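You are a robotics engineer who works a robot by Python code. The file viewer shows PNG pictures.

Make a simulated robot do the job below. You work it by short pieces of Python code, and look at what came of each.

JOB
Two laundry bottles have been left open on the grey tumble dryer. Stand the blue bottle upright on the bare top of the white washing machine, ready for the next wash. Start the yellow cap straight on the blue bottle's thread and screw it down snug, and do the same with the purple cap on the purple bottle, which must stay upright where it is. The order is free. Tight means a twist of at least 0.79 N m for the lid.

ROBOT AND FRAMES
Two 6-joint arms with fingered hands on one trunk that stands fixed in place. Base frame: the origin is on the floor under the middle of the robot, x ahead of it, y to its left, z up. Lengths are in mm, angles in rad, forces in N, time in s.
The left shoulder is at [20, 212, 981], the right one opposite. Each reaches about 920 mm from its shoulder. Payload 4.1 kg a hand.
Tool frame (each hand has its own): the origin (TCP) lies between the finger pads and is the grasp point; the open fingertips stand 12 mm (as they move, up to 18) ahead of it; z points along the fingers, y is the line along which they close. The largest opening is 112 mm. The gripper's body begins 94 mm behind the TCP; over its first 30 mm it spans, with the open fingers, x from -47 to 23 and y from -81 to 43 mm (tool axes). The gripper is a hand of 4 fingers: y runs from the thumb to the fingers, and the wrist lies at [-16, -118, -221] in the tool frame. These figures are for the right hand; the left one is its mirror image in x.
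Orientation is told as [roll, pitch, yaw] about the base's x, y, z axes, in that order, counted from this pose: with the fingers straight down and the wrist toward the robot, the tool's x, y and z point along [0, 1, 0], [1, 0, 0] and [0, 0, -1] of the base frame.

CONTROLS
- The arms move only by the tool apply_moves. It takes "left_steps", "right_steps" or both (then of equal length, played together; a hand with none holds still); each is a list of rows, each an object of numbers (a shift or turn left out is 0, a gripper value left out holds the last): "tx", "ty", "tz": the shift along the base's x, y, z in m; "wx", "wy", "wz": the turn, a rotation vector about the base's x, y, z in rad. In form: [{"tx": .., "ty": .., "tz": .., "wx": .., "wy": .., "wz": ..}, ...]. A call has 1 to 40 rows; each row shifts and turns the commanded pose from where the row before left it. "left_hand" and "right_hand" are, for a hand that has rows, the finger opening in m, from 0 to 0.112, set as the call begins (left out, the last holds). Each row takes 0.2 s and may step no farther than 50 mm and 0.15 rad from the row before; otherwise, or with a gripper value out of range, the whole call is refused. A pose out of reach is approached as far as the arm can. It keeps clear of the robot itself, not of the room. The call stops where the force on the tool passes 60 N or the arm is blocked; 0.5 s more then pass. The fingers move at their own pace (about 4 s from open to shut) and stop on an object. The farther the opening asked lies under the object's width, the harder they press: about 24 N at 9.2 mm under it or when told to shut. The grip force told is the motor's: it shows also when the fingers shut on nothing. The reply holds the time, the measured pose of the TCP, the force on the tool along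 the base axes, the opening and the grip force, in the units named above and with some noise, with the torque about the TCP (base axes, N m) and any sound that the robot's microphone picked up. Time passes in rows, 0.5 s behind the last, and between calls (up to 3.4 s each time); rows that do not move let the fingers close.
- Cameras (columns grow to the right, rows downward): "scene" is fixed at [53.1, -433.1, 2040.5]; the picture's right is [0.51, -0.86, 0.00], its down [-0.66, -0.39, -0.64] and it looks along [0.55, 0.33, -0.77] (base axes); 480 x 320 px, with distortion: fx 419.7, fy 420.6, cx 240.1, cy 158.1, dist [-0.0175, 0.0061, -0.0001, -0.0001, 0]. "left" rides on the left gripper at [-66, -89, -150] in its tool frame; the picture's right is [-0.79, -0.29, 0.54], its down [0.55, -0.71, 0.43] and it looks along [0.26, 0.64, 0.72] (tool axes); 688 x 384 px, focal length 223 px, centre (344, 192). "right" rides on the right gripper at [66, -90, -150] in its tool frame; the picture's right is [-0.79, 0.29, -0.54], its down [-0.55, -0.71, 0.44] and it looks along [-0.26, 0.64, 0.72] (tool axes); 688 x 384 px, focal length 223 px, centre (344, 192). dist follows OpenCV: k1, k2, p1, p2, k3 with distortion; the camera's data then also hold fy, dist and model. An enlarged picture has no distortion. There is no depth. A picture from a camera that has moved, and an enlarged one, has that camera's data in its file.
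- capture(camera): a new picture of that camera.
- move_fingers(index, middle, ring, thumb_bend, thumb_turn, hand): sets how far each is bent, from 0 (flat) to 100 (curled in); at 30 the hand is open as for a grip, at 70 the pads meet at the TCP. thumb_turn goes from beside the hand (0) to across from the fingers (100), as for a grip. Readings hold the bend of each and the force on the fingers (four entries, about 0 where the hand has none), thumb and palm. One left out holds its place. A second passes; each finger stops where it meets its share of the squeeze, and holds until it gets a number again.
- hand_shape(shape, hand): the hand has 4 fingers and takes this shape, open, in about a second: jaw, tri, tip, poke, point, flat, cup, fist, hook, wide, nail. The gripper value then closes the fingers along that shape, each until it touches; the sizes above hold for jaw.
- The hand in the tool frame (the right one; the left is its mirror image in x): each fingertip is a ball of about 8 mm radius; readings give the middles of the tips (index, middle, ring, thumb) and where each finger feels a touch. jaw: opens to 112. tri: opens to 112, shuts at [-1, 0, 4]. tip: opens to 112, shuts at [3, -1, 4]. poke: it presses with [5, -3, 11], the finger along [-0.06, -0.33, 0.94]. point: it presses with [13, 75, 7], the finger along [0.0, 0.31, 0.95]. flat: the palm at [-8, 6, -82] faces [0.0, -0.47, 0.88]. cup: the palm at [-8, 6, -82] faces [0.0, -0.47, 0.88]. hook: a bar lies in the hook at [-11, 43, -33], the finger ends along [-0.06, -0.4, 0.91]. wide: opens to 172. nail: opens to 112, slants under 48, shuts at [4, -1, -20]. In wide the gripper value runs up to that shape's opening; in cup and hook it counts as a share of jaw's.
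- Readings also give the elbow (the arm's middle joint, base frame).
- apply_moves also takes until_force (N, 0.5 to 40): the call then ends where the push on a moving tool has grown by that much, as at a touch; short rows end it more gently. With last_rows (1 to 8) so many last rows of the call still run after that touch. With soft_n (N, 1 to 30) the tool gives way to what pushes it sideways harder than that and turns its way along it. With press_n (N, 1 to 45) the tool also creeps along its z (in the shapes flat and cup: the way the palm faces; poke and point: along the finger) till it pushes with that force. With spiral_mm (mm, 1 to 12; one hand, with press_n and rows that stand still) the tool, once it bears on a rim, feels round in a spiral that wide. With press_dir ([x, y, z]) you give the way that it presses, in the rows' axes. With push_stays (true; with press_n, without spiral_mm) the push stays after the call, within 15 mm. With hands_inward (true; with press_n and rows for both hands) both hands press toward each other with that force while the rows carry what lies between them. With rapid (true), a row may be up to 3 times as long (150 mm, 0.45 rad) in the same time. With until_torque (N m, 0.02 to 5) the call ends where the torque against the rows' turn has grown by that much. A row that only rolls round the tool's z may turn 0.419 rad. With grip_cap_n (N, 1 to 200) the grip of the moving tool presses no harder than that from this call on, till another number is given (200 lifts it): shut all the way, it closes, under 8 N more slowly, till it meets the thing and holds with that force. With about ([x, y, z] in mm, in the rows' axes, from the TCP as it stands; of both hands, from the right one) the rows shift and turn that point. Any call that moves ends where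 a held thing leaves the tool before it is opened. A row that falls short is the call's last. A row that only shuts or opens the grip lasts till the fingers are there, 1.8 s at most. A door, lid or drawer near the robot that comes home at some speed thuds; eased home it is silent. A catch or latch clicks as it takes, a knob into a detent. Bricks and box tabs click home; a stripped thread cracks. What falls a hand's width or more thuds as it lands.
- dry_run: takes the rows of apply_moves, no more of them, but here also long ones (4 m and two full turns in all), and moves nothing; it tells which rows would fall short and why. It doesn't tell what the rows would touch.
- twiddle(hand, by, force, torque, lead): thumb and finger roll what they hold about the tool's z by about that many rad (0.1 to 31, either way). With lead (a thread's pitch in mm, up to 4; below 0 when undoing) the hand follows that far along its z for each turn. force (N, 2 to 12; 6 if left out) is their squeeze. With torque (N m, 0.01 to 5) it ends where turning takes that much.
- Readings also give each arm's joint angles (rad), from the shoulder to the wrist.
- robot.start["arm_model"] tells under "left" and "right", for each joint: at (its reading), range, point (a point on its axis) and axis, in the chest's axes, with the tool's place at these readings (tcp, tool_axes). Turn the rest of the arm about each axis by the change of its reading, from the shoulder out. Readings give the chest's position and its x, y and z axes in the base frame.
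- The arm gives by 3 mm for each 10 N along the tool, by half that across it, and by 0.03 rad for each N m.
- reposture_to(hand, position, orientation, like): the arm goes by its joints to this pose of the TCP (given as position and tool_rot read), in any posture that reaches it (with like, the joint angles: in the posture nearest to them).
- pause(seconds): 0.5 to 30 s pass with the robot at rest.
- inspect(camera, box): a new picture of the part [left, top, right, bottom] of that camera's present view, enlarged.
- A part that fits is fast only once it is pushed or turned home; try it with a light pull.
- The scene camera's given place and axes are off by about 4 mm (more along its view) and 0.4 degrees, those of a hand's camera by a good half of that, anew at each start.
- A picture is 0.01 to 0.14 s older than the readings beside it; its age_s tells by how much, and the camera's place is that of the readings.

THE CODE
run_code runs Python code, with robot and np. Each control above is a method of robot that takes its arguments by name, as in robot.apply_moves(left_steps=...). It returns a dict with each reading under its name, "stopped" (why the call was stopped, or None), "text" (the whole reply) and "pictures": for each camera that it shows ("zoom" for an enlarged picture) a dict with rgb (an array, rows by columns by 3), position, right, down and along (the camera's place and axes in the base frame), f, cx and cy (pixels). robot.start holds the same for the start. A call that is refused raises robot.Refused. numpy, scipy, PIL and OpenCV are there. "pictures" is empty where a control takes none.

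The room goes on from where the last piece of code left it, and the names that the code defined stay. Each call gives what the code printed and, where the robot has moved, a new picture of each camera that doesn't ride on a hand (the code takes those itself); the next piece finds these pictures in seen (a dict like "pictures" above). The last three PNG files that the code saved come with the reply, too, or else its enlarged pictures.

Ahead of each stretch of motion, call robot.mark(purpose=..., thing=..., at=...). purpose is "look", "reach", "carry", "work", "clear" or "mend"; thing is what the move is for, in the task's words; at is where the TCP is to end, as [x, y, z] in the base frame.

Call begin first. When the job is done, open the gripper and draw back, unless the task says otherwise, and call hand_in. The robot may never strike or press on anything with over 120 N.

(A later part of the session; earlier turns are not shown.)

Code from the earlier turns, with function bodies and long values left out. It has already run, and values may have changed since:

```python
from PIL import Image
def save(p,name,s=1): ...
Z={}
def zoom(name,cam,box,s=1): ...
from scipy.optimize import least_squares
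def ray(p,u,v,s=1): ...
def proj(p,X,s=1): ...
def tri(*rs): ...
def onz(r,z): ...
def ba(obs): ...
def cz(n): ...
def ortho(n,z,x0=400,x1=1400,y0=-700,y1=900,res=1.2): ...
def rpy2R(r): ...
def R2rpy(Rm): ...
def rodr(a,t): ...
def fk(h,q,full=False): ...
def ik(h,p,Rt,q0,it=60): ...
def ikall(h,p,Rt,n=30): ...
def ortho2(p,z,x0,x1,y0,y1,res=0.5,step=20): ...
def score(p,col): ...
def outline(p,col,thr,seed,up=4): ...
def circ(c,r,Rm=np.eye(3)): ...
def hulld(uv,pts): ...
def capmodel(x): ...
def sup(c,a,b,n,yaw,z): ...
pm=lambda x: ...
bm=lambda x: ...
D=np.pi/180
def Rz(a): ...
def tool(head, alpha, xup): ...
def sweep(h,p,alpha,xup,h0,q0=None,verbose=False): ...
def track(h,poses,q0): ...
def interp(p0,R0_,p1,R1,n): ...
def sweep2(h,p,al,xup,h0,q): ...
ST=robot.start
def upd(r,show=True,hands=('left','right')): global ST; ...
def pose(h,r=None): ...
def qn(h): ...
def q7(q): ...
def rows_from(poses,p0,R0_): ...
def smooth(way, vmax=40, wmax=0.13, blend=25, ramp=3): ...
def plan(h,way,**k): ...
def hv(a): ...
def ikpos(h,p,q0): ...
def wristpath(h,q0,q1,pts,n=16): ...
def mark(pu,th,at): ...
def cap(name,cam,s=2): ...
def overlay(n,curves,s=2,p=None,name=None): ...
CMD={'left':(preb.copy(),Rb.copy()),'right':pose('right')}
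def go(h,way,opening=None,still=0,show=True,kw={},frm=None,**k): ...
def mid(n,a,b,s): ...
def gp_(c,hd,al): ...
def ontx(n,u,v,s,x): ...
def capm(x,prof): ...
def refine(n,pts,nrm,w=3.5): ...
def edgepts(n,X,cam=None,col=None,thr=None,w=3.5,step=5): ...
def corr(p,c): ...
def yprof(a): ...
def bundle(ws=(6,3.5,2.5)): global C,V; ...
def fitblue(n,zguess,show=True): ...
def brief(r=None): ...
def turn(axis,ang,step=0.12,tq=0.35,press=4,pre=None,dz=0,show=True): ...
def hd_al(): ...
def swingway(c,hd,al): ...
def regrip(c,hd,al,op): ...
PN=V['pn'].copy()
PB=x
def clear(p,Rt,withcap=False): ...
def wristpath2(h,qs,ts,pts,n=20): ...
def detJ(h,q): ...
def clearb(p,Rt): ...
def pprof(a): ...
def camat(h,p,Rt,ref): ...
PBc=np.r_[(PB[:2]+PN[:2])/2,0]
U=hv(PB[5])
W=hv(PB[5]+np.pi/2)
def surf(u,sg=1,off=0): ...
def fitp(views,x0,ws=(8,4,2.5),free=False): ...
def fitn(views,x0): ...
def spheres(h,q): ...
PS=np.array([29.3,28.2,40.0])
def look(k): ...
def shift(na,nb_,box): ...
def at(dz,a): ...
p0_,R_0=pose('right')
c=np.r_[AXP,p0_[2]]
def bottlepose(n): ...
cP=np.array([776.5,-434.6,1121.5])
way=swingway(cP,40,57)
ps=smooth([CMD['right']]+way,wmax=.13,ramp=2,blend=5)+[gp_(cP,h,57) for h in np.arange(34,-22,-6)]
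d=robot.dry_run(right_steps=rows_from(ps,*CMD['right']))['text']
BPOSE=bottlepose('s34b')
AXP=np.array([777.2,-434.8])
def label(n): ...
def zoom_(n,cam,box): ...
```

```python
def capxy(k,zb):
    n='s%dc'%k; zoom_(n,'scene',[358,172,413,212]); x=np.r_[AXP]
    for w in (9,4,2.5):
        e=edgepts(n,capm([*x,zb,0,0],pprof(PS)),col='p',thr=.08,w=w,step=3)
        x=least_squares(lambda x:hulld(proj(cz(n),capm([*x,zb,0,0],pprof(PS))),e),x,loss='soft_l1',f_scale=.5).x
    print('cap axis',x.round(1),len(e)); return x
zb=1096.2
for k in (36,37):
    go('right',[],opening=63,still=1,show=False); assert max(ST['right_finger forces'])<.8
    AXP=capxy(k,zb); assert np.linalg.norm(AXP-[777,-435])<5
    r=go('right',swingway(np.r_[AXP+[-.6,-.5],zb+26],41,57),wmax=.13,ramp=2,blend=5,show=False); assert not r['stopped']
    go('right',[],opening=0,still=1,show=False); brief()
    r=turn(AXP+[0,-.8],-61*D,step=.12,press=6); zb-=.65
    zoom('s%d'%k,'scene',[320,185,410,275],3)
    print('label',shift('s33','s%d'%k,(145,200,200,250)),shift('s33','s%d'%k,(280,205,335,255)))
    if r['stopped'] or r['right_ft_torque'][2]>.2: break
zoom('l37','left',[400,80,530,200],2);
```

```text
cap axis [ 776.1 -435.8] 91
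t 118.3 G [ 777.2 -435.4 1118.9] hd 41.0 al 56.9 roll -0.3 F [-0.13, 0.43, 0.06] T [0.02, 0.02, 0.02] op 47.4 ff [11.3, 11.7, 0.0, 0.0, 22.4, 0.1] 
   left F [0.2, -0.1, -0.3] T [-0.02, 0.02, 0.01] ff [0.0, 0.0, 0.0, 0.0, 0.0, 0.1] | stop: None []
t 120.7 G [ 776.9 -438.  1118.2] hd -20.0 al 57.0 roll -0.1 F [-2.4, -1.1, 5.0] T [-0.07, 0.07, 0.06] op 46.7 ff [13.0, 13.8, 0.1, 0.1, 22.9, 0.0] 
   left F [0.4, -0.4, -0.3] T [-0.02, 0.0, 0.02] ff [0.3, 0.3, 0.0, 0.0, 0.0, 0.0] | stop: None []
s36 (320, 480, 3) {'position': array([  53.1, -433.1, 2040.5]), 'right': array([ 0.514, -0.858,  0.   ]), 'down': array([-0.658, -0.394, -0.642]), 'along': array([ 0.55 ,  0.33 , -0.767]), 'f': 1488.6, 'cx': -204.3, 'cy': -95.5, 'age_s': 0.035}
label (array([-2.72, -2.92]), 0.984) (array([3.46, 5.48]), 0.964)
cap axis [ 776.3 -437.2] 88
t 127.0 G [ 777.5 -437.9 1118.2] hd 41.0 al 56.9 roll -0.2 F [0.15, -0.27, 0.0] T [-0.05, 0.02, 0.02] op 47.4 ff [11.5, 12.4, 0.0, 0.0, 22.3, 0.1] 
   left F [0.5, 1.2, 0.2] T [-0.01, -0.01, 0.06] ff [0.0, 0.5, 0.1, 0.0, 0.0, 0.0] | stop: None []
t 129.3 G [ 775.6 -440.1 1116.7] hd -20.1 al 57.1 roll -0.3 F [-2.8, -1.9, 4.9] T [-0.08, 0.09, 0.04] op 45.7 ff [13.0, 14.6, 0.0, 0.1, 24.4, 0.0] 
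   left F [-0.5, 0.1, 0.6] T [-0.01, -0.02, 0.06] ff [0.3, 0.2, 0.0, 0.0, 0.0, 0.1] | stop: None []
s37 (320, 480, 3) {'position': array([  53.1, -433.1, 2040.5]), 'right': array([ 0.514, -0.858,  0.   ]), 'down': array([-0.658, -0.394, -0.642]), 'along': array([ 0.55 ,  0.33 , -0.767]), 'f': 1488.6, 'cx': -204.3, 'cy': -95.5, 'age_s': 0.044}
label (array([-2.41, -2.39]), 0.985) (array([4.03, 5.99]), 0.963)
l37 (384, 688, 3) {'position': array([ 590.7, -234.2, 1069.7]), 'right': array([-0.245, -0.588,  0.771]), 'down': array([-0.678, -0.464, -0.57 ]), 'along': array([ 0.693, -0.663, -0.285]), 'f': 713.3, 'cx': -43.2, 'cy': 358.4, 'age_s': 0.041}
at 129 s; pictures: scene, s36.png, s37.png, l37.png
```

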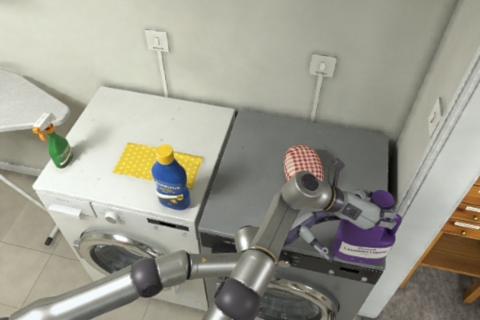

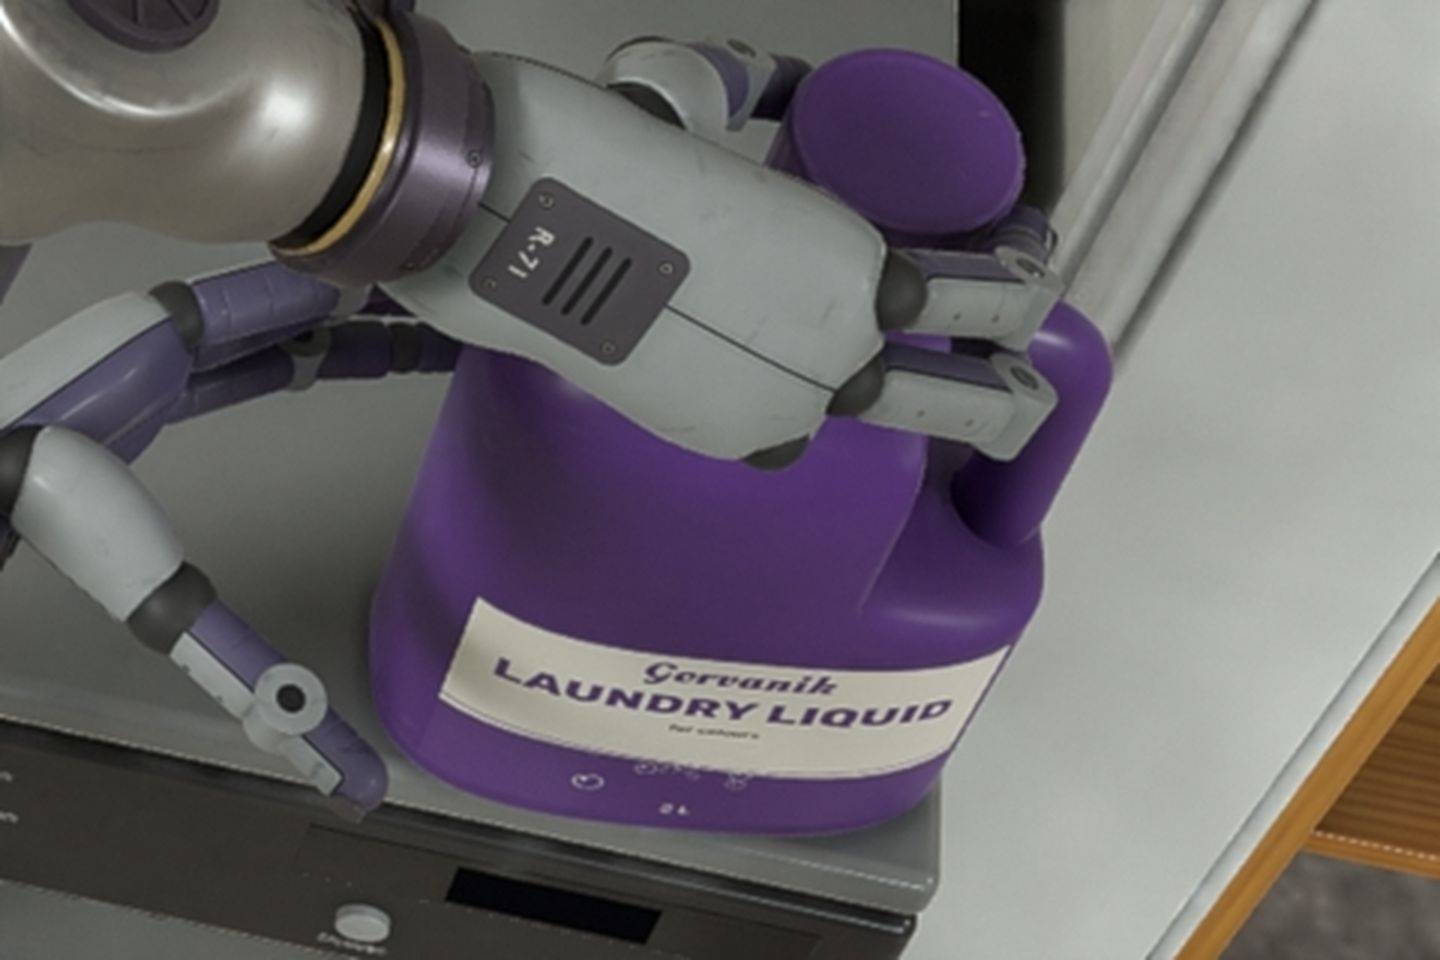

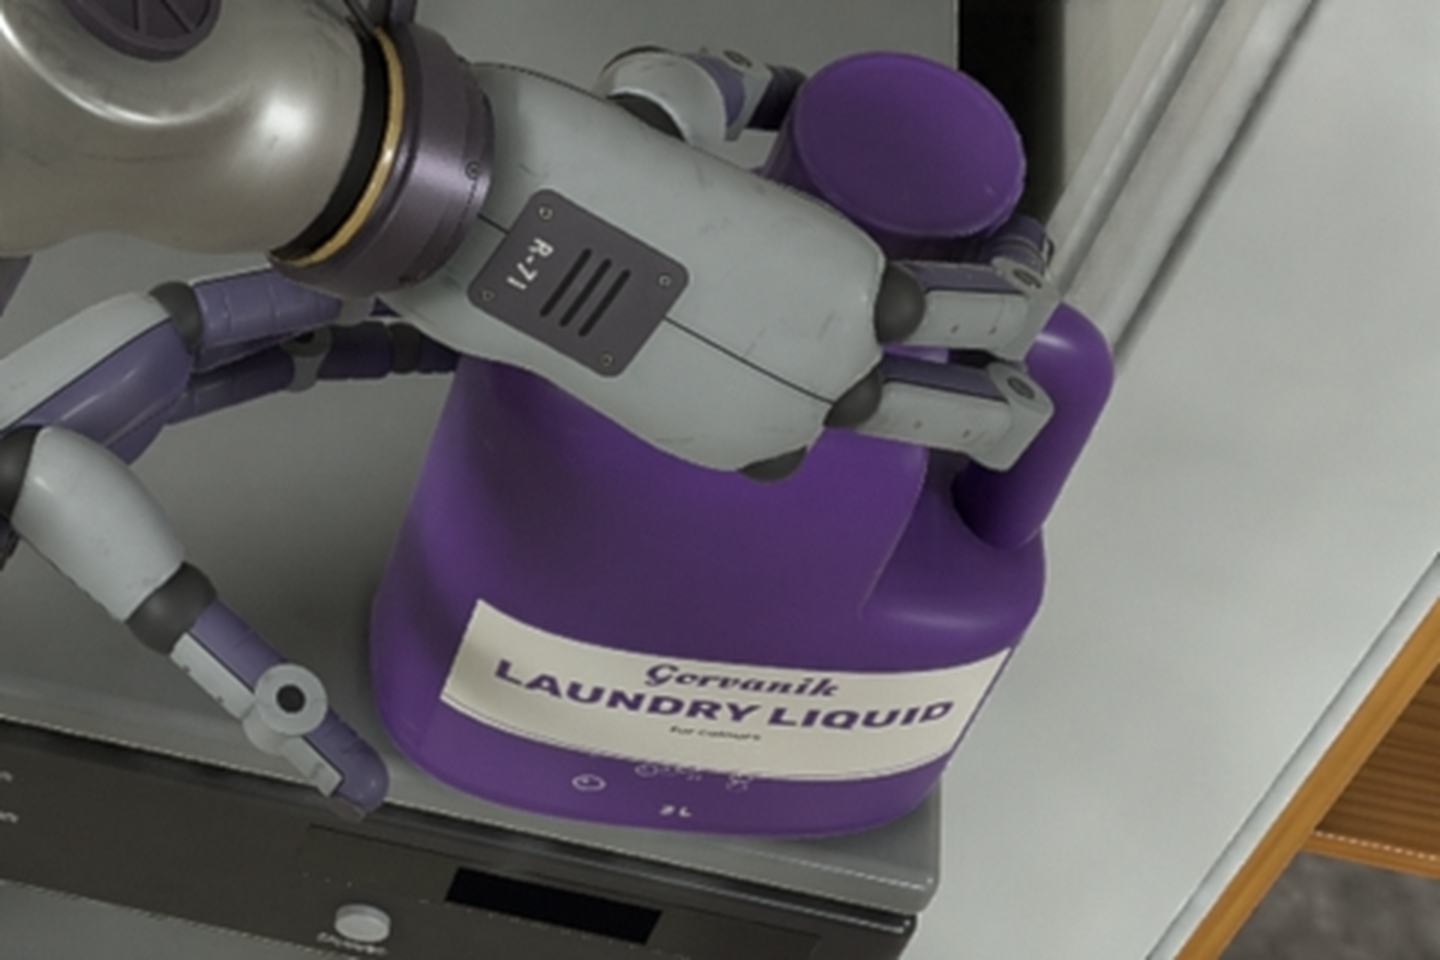

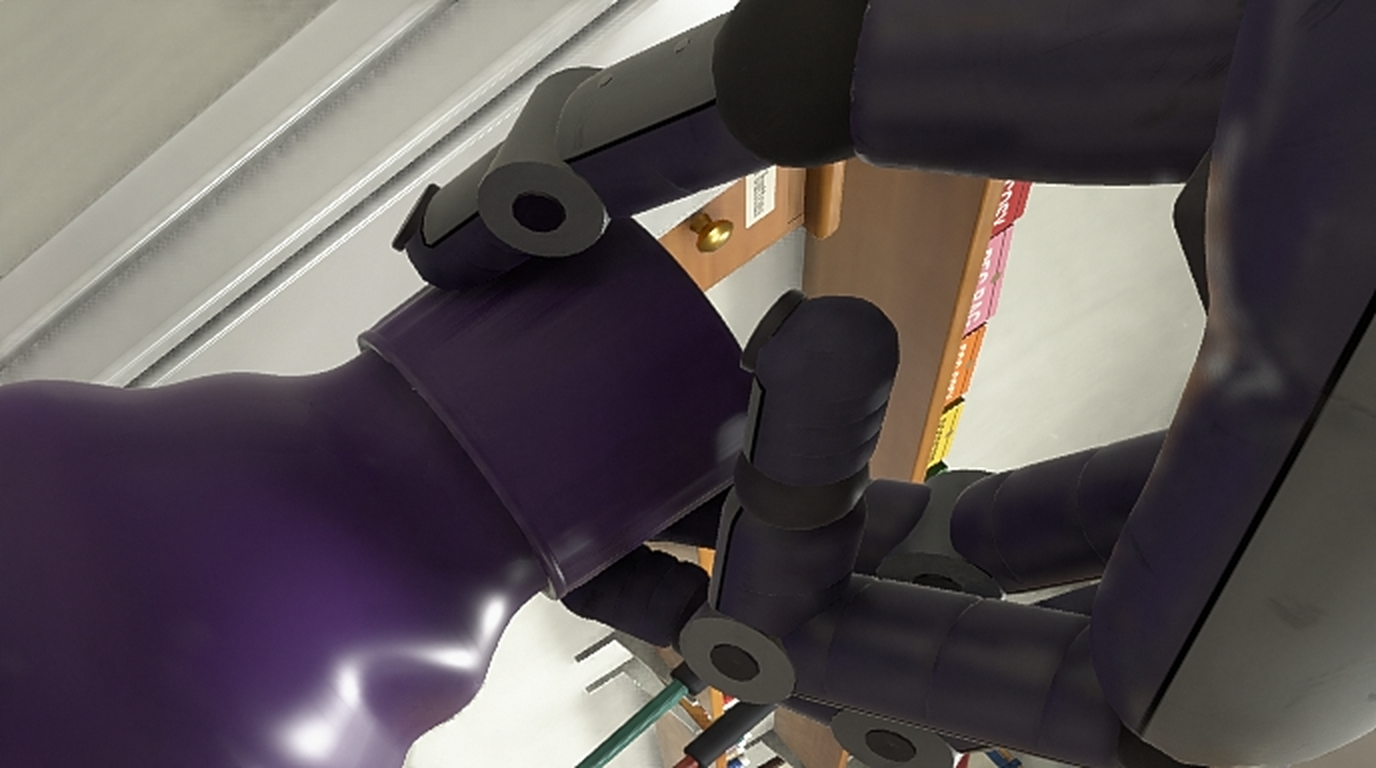

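```python
go('right',[],opening=63,still=1,show=False); assert max(ST['right_finger forces'])<.8
AXP=capxy(38,zb); assert np.linalg.norm(AXP-[776,-437])<4
r=go('right',swingway(np.r_[AXP+[-.8,-.3],zb+26],41,55),wmax=.13,ramp=2,blend=5,show=False); assert not r['stopped']
go('right',[],opening=0,still=1,show=False); brief(); print(ST['right_fingertips'],ST['right_touch'])
zoom('r38a','right',[290,160,400,300],1); zoom('l38a','left',[400,80,530,200],1); cap('l38f','left',1)
r=turn(AXP,-40*D,step=.08,press=9,tq=.3)
zoom('s38','scene',[320,185,410,275],3); zoom('r38','right',[290,160,400,300],2); cap('l38','left');
```

```text
cap axis [ 775.7 -437.8] 90
t 135.6 G [ 776.4 -435.9 1116.9] hd 41.1 al 54.7 roll 0.0 F [0.82, -0.1, -0.14] T [-0.02, 0.03, 0.04] op 46.7 ff [11.2, 13.3, 0.1, 0.1, 22.6, 0.1] 
   left F [-0.5, 0.0, 0.4] T [0.0, -0.01, -0.01] ff [0.2, 0.0, 0.1, 0.0, 0.0, 0.0] | stop: None []
[[8.2, 31.2, 3.6], [-11.4, 31.0, 4.7], [-27.5, -23.9, -56.3], [0.4, -35.4, 2.3]] [[8.2, 26.4, 3.2], [-11.1, 25.8, 5.0], None, [0.0, -29.4, 2.8]]
r38a (384, 688, 3) {'position': array([ 653.1, -426.1, 1258.2]), 'right': array([-0.49 , -0.805, -0.335]), 'down': array([-0.438,  0.56 , -0.703]), 'along': array([ 0.754, -0.198, -0.627]), 'f': 611.4, 'cx': 341.3, 'cy': 87.8, 'age_s': 0.033}
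l38a (384, 688, 3) {'position': array([ 591.1, -234.1, 1069.6]), 'right': array([-0.246, -0.588,  0.771]), 'down': array([-0.678, -0.464, -0.57 ]), 'along': array([ 0.692, -0.663, -0.285]), 'f': 713.3, 'cx': -43.2, 'cy': 358.4, 'age_s': 0.036}
t 137.7 G [ 774.9 -438.3 1116.9] hd 12.8 al 54.9 roll 0.3 F [-1.3, -0.3, 0.2] T [0.0, 0.03, 0.06] op 46.0 ff [11.3, 13.6, 0.0, 0.0, 24.5, 0.1] 
   left F [1.6, 0.7, -0.6] T [0.0, -0.03, 0.14] ff [0.0, 1.7, 0.0, 0.0, 0.0, 0.1] | stop: stopped in row 8 (right hand): the torque grew by the amount asked; the commanded pose is now the measured one []
s38 (320, 480, 3) {'position': array([  53.1, -433.1, 2040.5]), 'right': array([ 0.514, -0.858,  0.   ]), 'down': array([-0.658, -0.394, -0.642]), 'along': array([ 0.55 ,  0.33 , -0.767]), 'f': 1488.6, 'cx': -204.3, 'cy': -95.5, 'age_s': 0.037}
r38 (384, 688, 3) {'position': array([ 669. , -371.8, 1257.5]), 'right': array([-0.811, -0.48 , -0.336]), 'down': array([-0.12 ,  0.697, -0.707]), 'along': array([ 0.573, -0.533, -0.622]), 'f': 611.4, 'cx': 341.3, 'cy': 87.8, 'age_s': 0.032}
at 138 s; pictures: scene, s38.png, r38.png, l38.png
```

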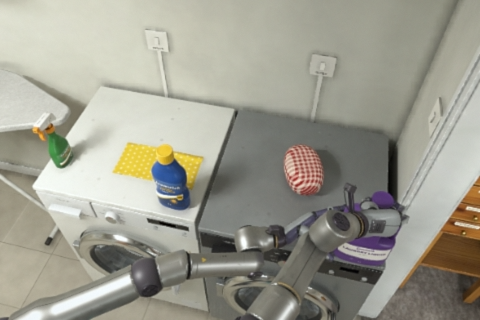

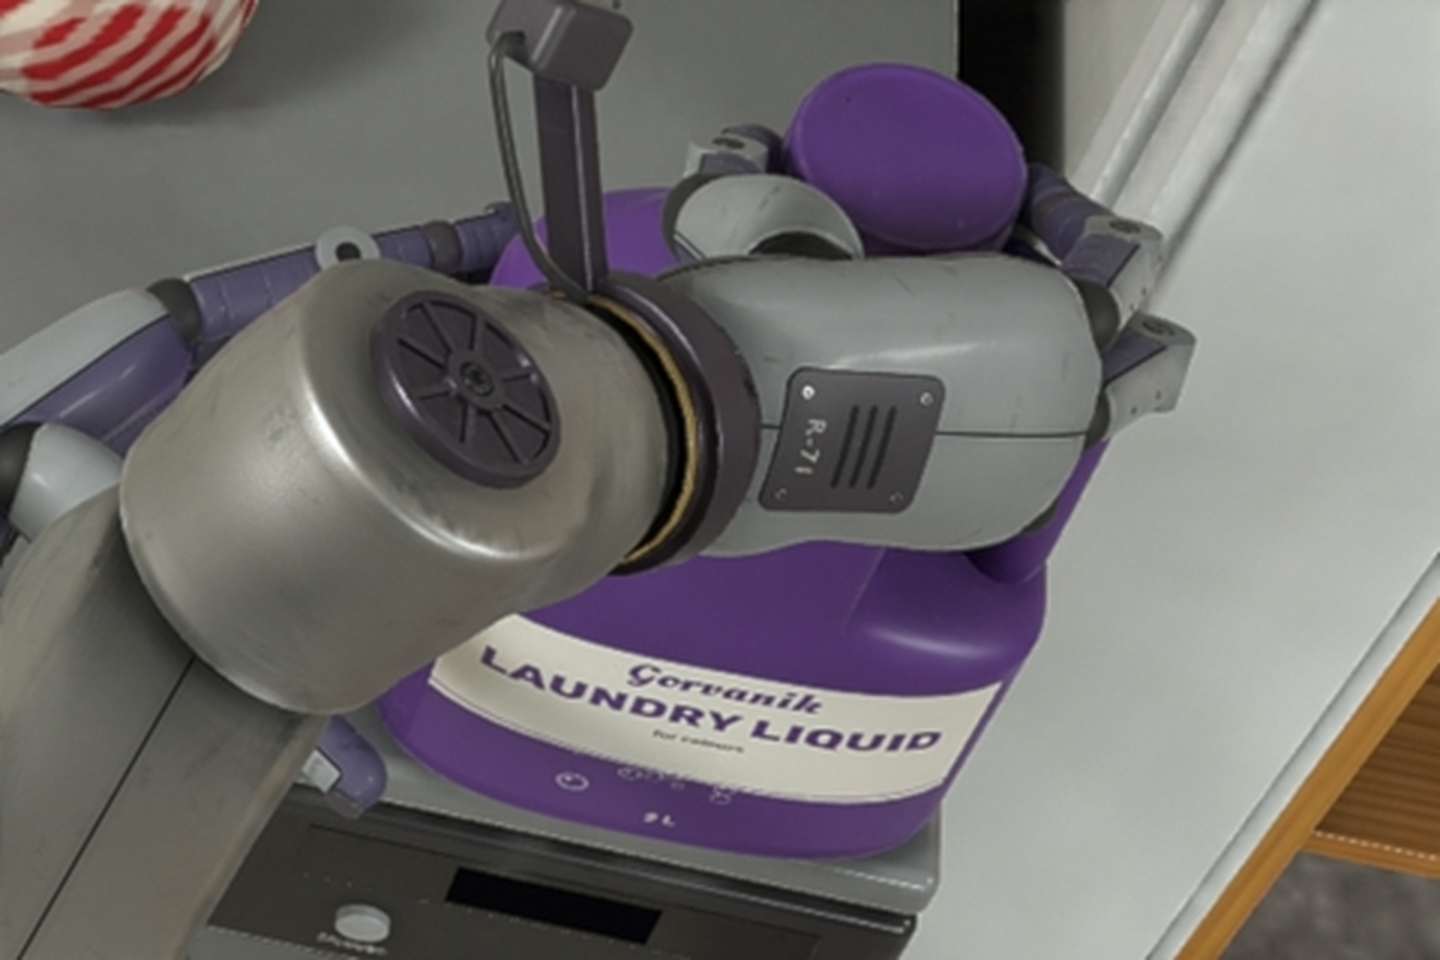

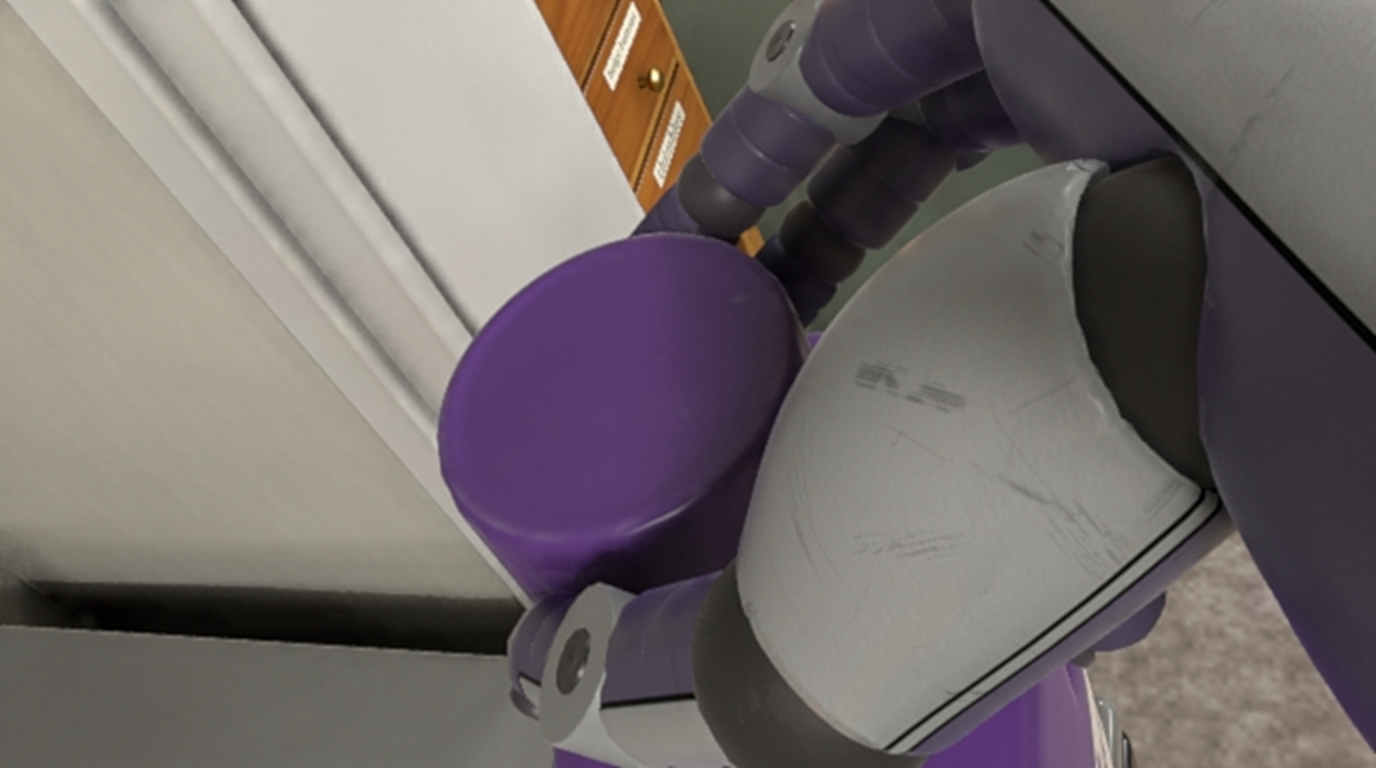

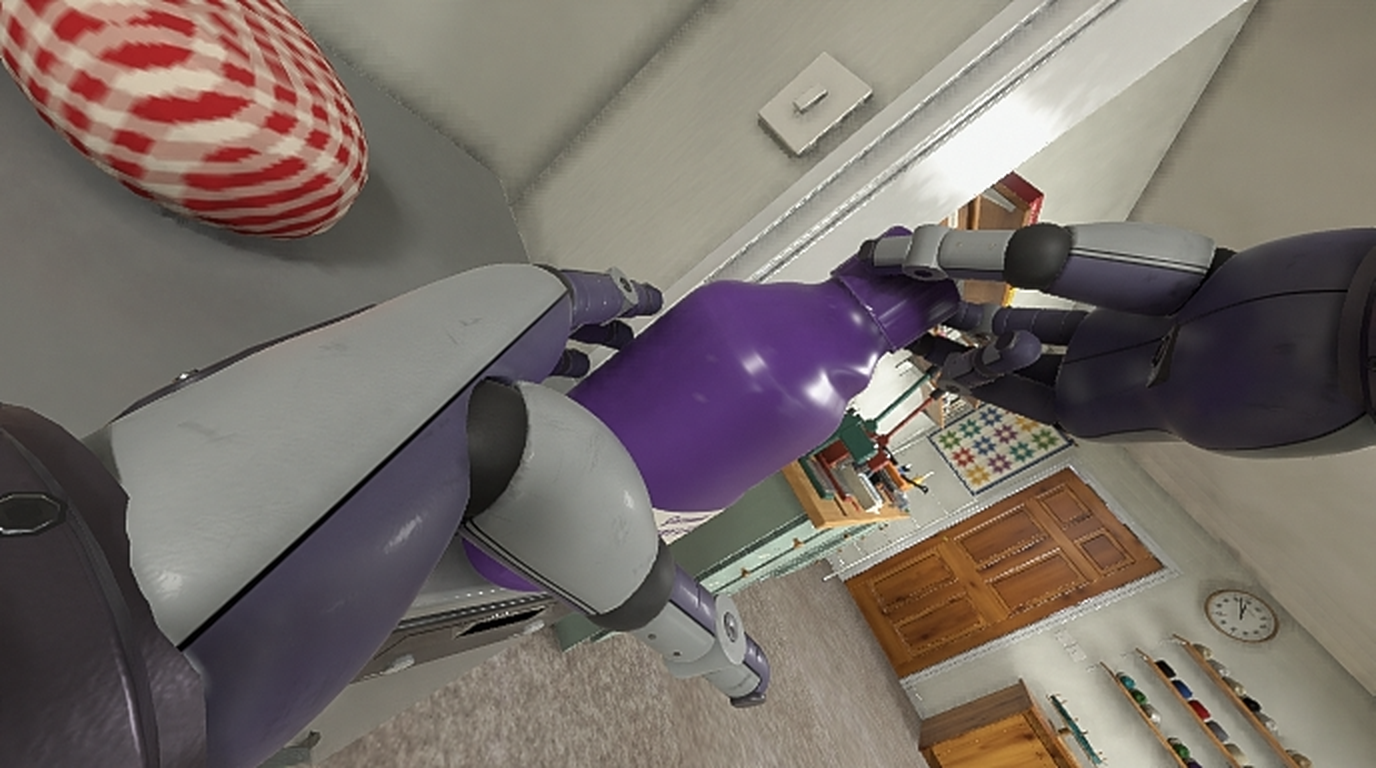

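```python
print(ST['left_bend'],ST['left_fingertips'],ST['left_touch'],ST['left_position'])
def onbody(r):
    o,d=r
    for t in np.arange(1100,1500,.1):
        X=o+d*t-PBc; 
        if (abs(X@U)/PB[2])**PB[4]+(abs(X@W)/PB[3])**PB[4]<1: return o+d*t
F0={'lb':(448.5,711),'rec':(600,776),'2L':(683,793),'D':(941,664),'L':(509,685),'for':(738,714)}
X0={k:onbody(ray(cz('s_purp'),*v,3)) for k,v in F0.items()}; print(X0)
def ppose(n,F):
    A=np.array([X0[k] for k in F if X0[k] is not None]); B=np.array([F[k] for k in F if X0[k] is not None])
    f=lambda x:(proj(cz(n),(A-[*PN[:2],0])@Rz(x[2]).T+[x[0],x[1],0],3)-B).ravel()
    s=least_squares(f,[*PN[:2],0],x_scale=[1,1,.02]); print(n,'base centre',s.x[:2].round(1),'turned',round(s.x[2]/D,1),'res',np.abs(s.fun).max().round(1)); return s.x
ppose('s33',{'lb':(446,710),'rec':(596,783),'2L':(681,803),'D':(942,687),'L':(506,686),'for':(736,726)})
ppose('s37',{'lb':(440,697),'rec':(588,783),'2L':(676,811),'D':(941,711),'L':(499,677),'for':(729,734)})
ppose('s38',{'lb':(429,680),'rec':(572,781),'2L':(660,820),'D':(929,741),'L':(484,664),'for':(698,742)})
capxy(39,1094.7)
Image.fromarray(np.hstack([ortho2(cz(n),849,670,900,-560,-320,.35) for n in ('s_purp','s38')])).save('o1.png')
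```

```text
[10.0, 12.0, 12.0, 28.0, 100.0] [[-14.6, 93.9, -14.7], [11.3, 99.1, -6.1], [37.6, 91.9, -12.7], [5.6, -64.0, 2.3]] [None, [10.3, 93.9, -1.1], None, None] [692.3, -374.0, 998.6]
{'lb': array([ 714.549, -390.721,  892.05 ]), 'rec': array([ 727.345, -434.729,  875.546]), '2L': array([ 739.983, -456.964,  866.241]), 'D': array([ 774.202, -502.747,  932.857]), 'L': array([ 715.105, -403.056,  918.959]), 'for': array([ 742.149, -460.635,  914.59 ])}
s33 base centre [ 776.9 -435.4] turned -3.2 res 1.4
s37 base centre [ 775.6 -438.2] turned -8.3 res 2.3
s38 base centre [ 772.4 -439.5] turned -14.9 res 11.4
cap axis [ 773.1 -439.2] 93
at 138 s; pictures: o1.png
```

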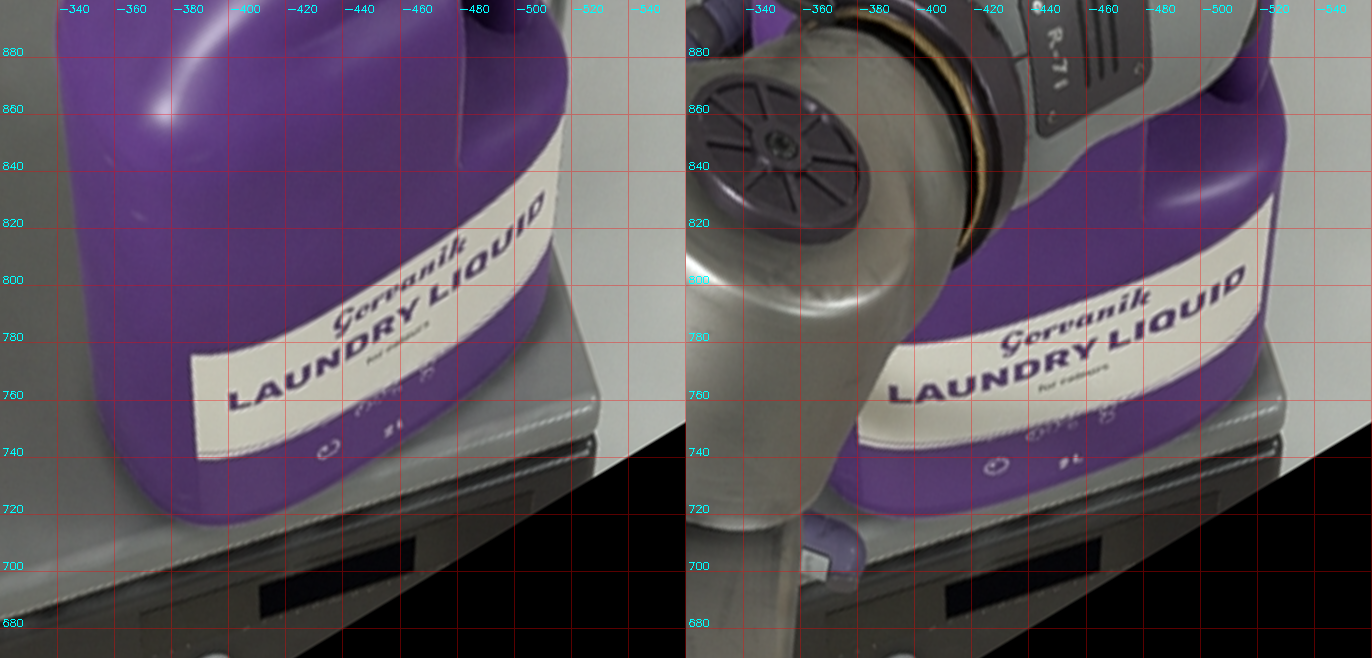

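```python
mark('mend','purple bottle',gp_([786,-421,1119],40,55)[0])
zoom_('l39','left',[400,80,530,200])
p,Rt=CMD['right']
r=go('right',[(p+[0,0,7],Rt)],vmax=1.5,ramp=1,blend=0,still=2,show=False); brief()
zoom('l40','left',[400,80,530,200],2); zoom('s40','scene',[320,185,410,275],3); zoom('r40','right',[290,160,400,300],2)
print('left view',shift('l39','l40',(20,160,200,230)),'label',shift('s38','s40',(200,215,320,280)),'in hand',shift('r38','r40',(215,115,380,285)))
```

```text
t 139.4 G [ 776.  -436.7 1118.1] hd 12.7 al 54.7 roll -0.1 F [-0.22, -0.58, -10.17] T [0.21, 0.11, 0.0] op 45.7 ff [10.8, 13.4, 0.0, 0.0, 23.7, 0.1] 
   left F [-0.6, 0.2, 0.4] T [-0.01, -0.04, -0.01] ff [0.2, 0.2, 0.0, 0.0, 0.1, 0.0] | stop: None []
l40 (384, 688, 3) {'position': array([ 591.8, -232.9, 1069.2]), 'right': array([-0.246, -0.588,  0.771]), 'down': array([-0.677, -0.465, -0.57 ]), 'along': array([ 0.694, -0.662, -0.283]), 'f': 713.3, 'cx': -43.2, 'cy': 358.4, 'age_s': 0.03}
s40 (320, 480, 3) {'position': array([  53.1, -433.1, 2040.5]), 'right': array([ 0.514, -0.858,  0.   ]), 'down': array([-0.658, -0.394, -0.642]), 'along': array([ 0.55 ,  0.33 , -0.767]), 'f': 1488.6, 'cx': -204.3, 'cy': -95.5, 'age_s': 0.033}
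r40 (384, 688, 3) {'position': array([ 669.9, -369.8, 1259.5]), 'right': array([-0.813, -0.475, -0.336]), 'down': array([-0.12 ,  0.702, -0.702]), 'along': array([ 0.57 , -0.53 , -0.628]), 'f': 611.4, 'cx': 341.3, 'cy': 87.8, 'age_s': 0.027}
left view (array([ 1.24, -3.32]), 0.984) label (array([ 0.57, -1.18]), 0.986) in hand (array([3.74, 2.11]), 0.988)
at 139 s; pictures: scene, l40.png, s40.png, r40.png
```

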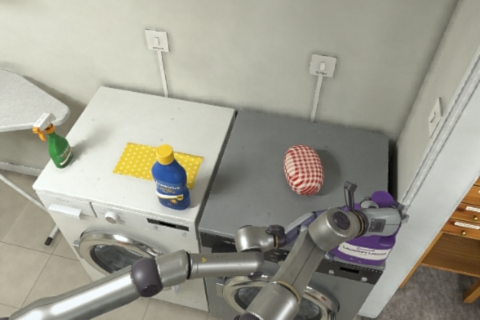

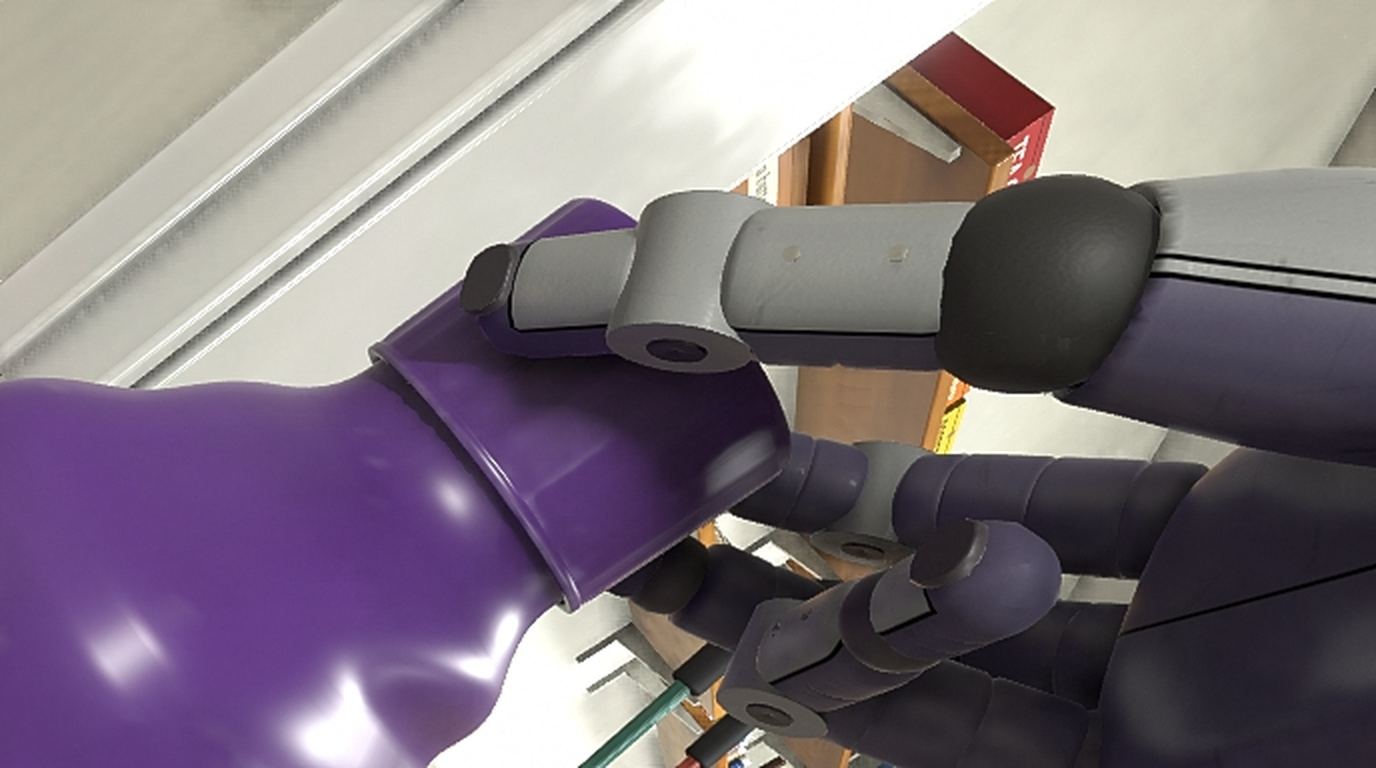

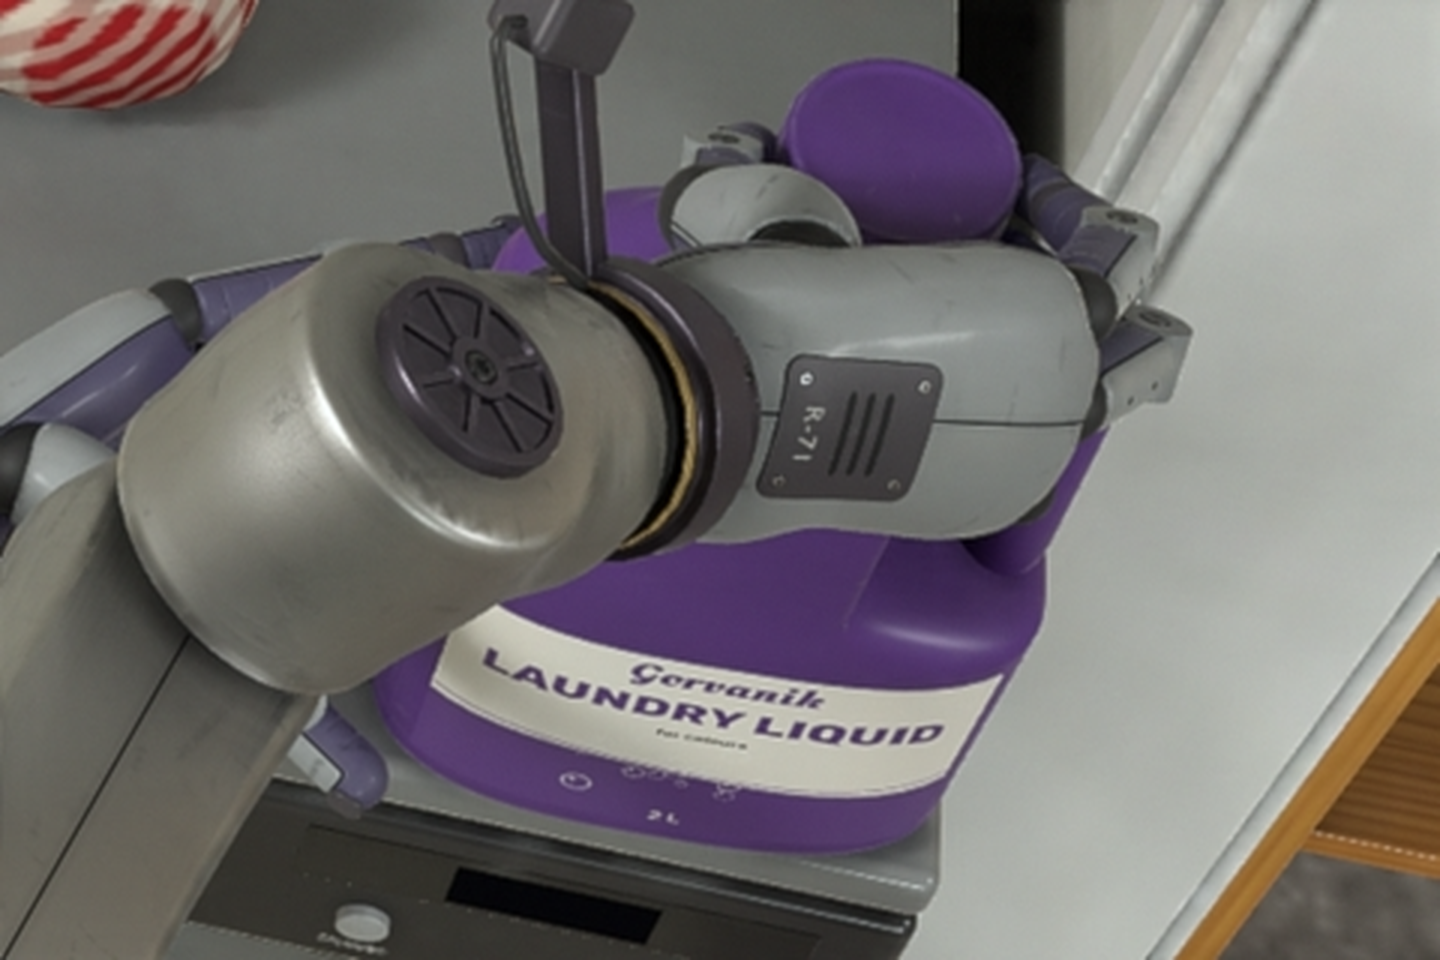

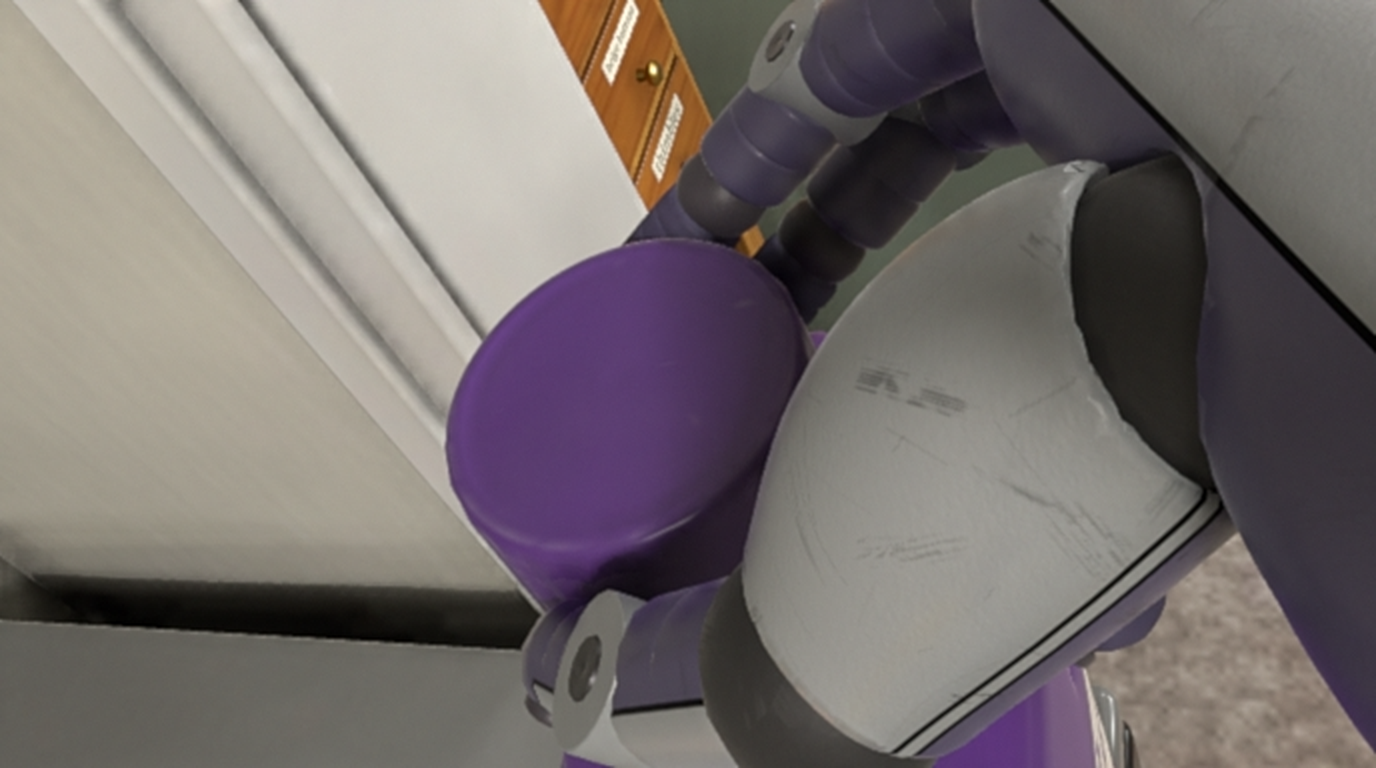

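```python
p0_,R_0=pose('right'); c=np.array([774.3,-437.5,p0_[2]]); sh=np.array([11.0,15.5,0])
ps=[(p0_+[0,0,2],R_0),(p0_+[0,0,4],R_0)]; lrows=[dict(tx=.001,ty=.001),dict(tx=.001,ty=.001)]
n=11
for i in range(1,n+1):
    s=.5-.5*np.cos(np.pi*i/n); Mx=Rz(27.5*D*s); ps.append((c+Mx@(p0_-c)+sh*s**1.3+[0,0,4],Mx@R_0)); lrows.append(dict(tx=.002/n,ty=.002/n))
rows=rows_from(ps,p0_,R_0)
d=robot.dry_run(right_steps=rows,left_steps=lrows)['text']; print(d); assert d.startswith('every')
r=upd(robot.apply_moves(right_steps=rows+[{'tx':0.}]*2,left_steps=lrows+[{'tx':0.}]*2),False); CMD['right']=pose('right'); CMD['left']=pose('left'); brief()
cap('l41','left'); zoom('s41','scene',[320,185,410,275],3); cap('r41','right');
```

```text
every row is in reach
left fingertips at the last pose, as now bent (base frame): [[787.0, -351.0, 1014.0], [794.0, -355.0, 988.0], [787.0, -349.0, 962.0], [633.0, -376.0, 992.0]]
right fingertips at the last pose, as now bent (base frame): [[811.0, -442.0, 1134.0], [803.0, -450.0, 1117.0], [717.0, -449.0, 1143.0], [762.0, -397.0, 1125.0]]
t 143.4 G [ 785.2 -421.9 1127.6] hd 40.0 al 54.9 roll 0.1 F [-0.47, 0.24, -17.01] T [0.05, 0.09, 0.0] op 44.8 ff [10.4, 13.2, 0.0, 0.0, 24.4, 0.0] 
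   left F [0.4, -0.1, -0.3] T [-0.01, 0.02, -0.03] ff [0.0, 0.0, 0.0, 0.0, 0.1, 0.0] | stop: None []
s41 (320, 480, 3) {'position': array([  53.1, -433.1, 2040.5]), 'right': array([ 0.514, -0.858,  0.   ]), 'down': array([-0.658, -0.394, -0.642]), 'along': array([ 0.55 ,  0.33 , -0.767]), 'f': 1488.6, 'cx': -204.3, 'cy': -95.5, 'age_s': 0.05}
at 144 s; pictures: scene, l41.png, s41.png, r41.png
```

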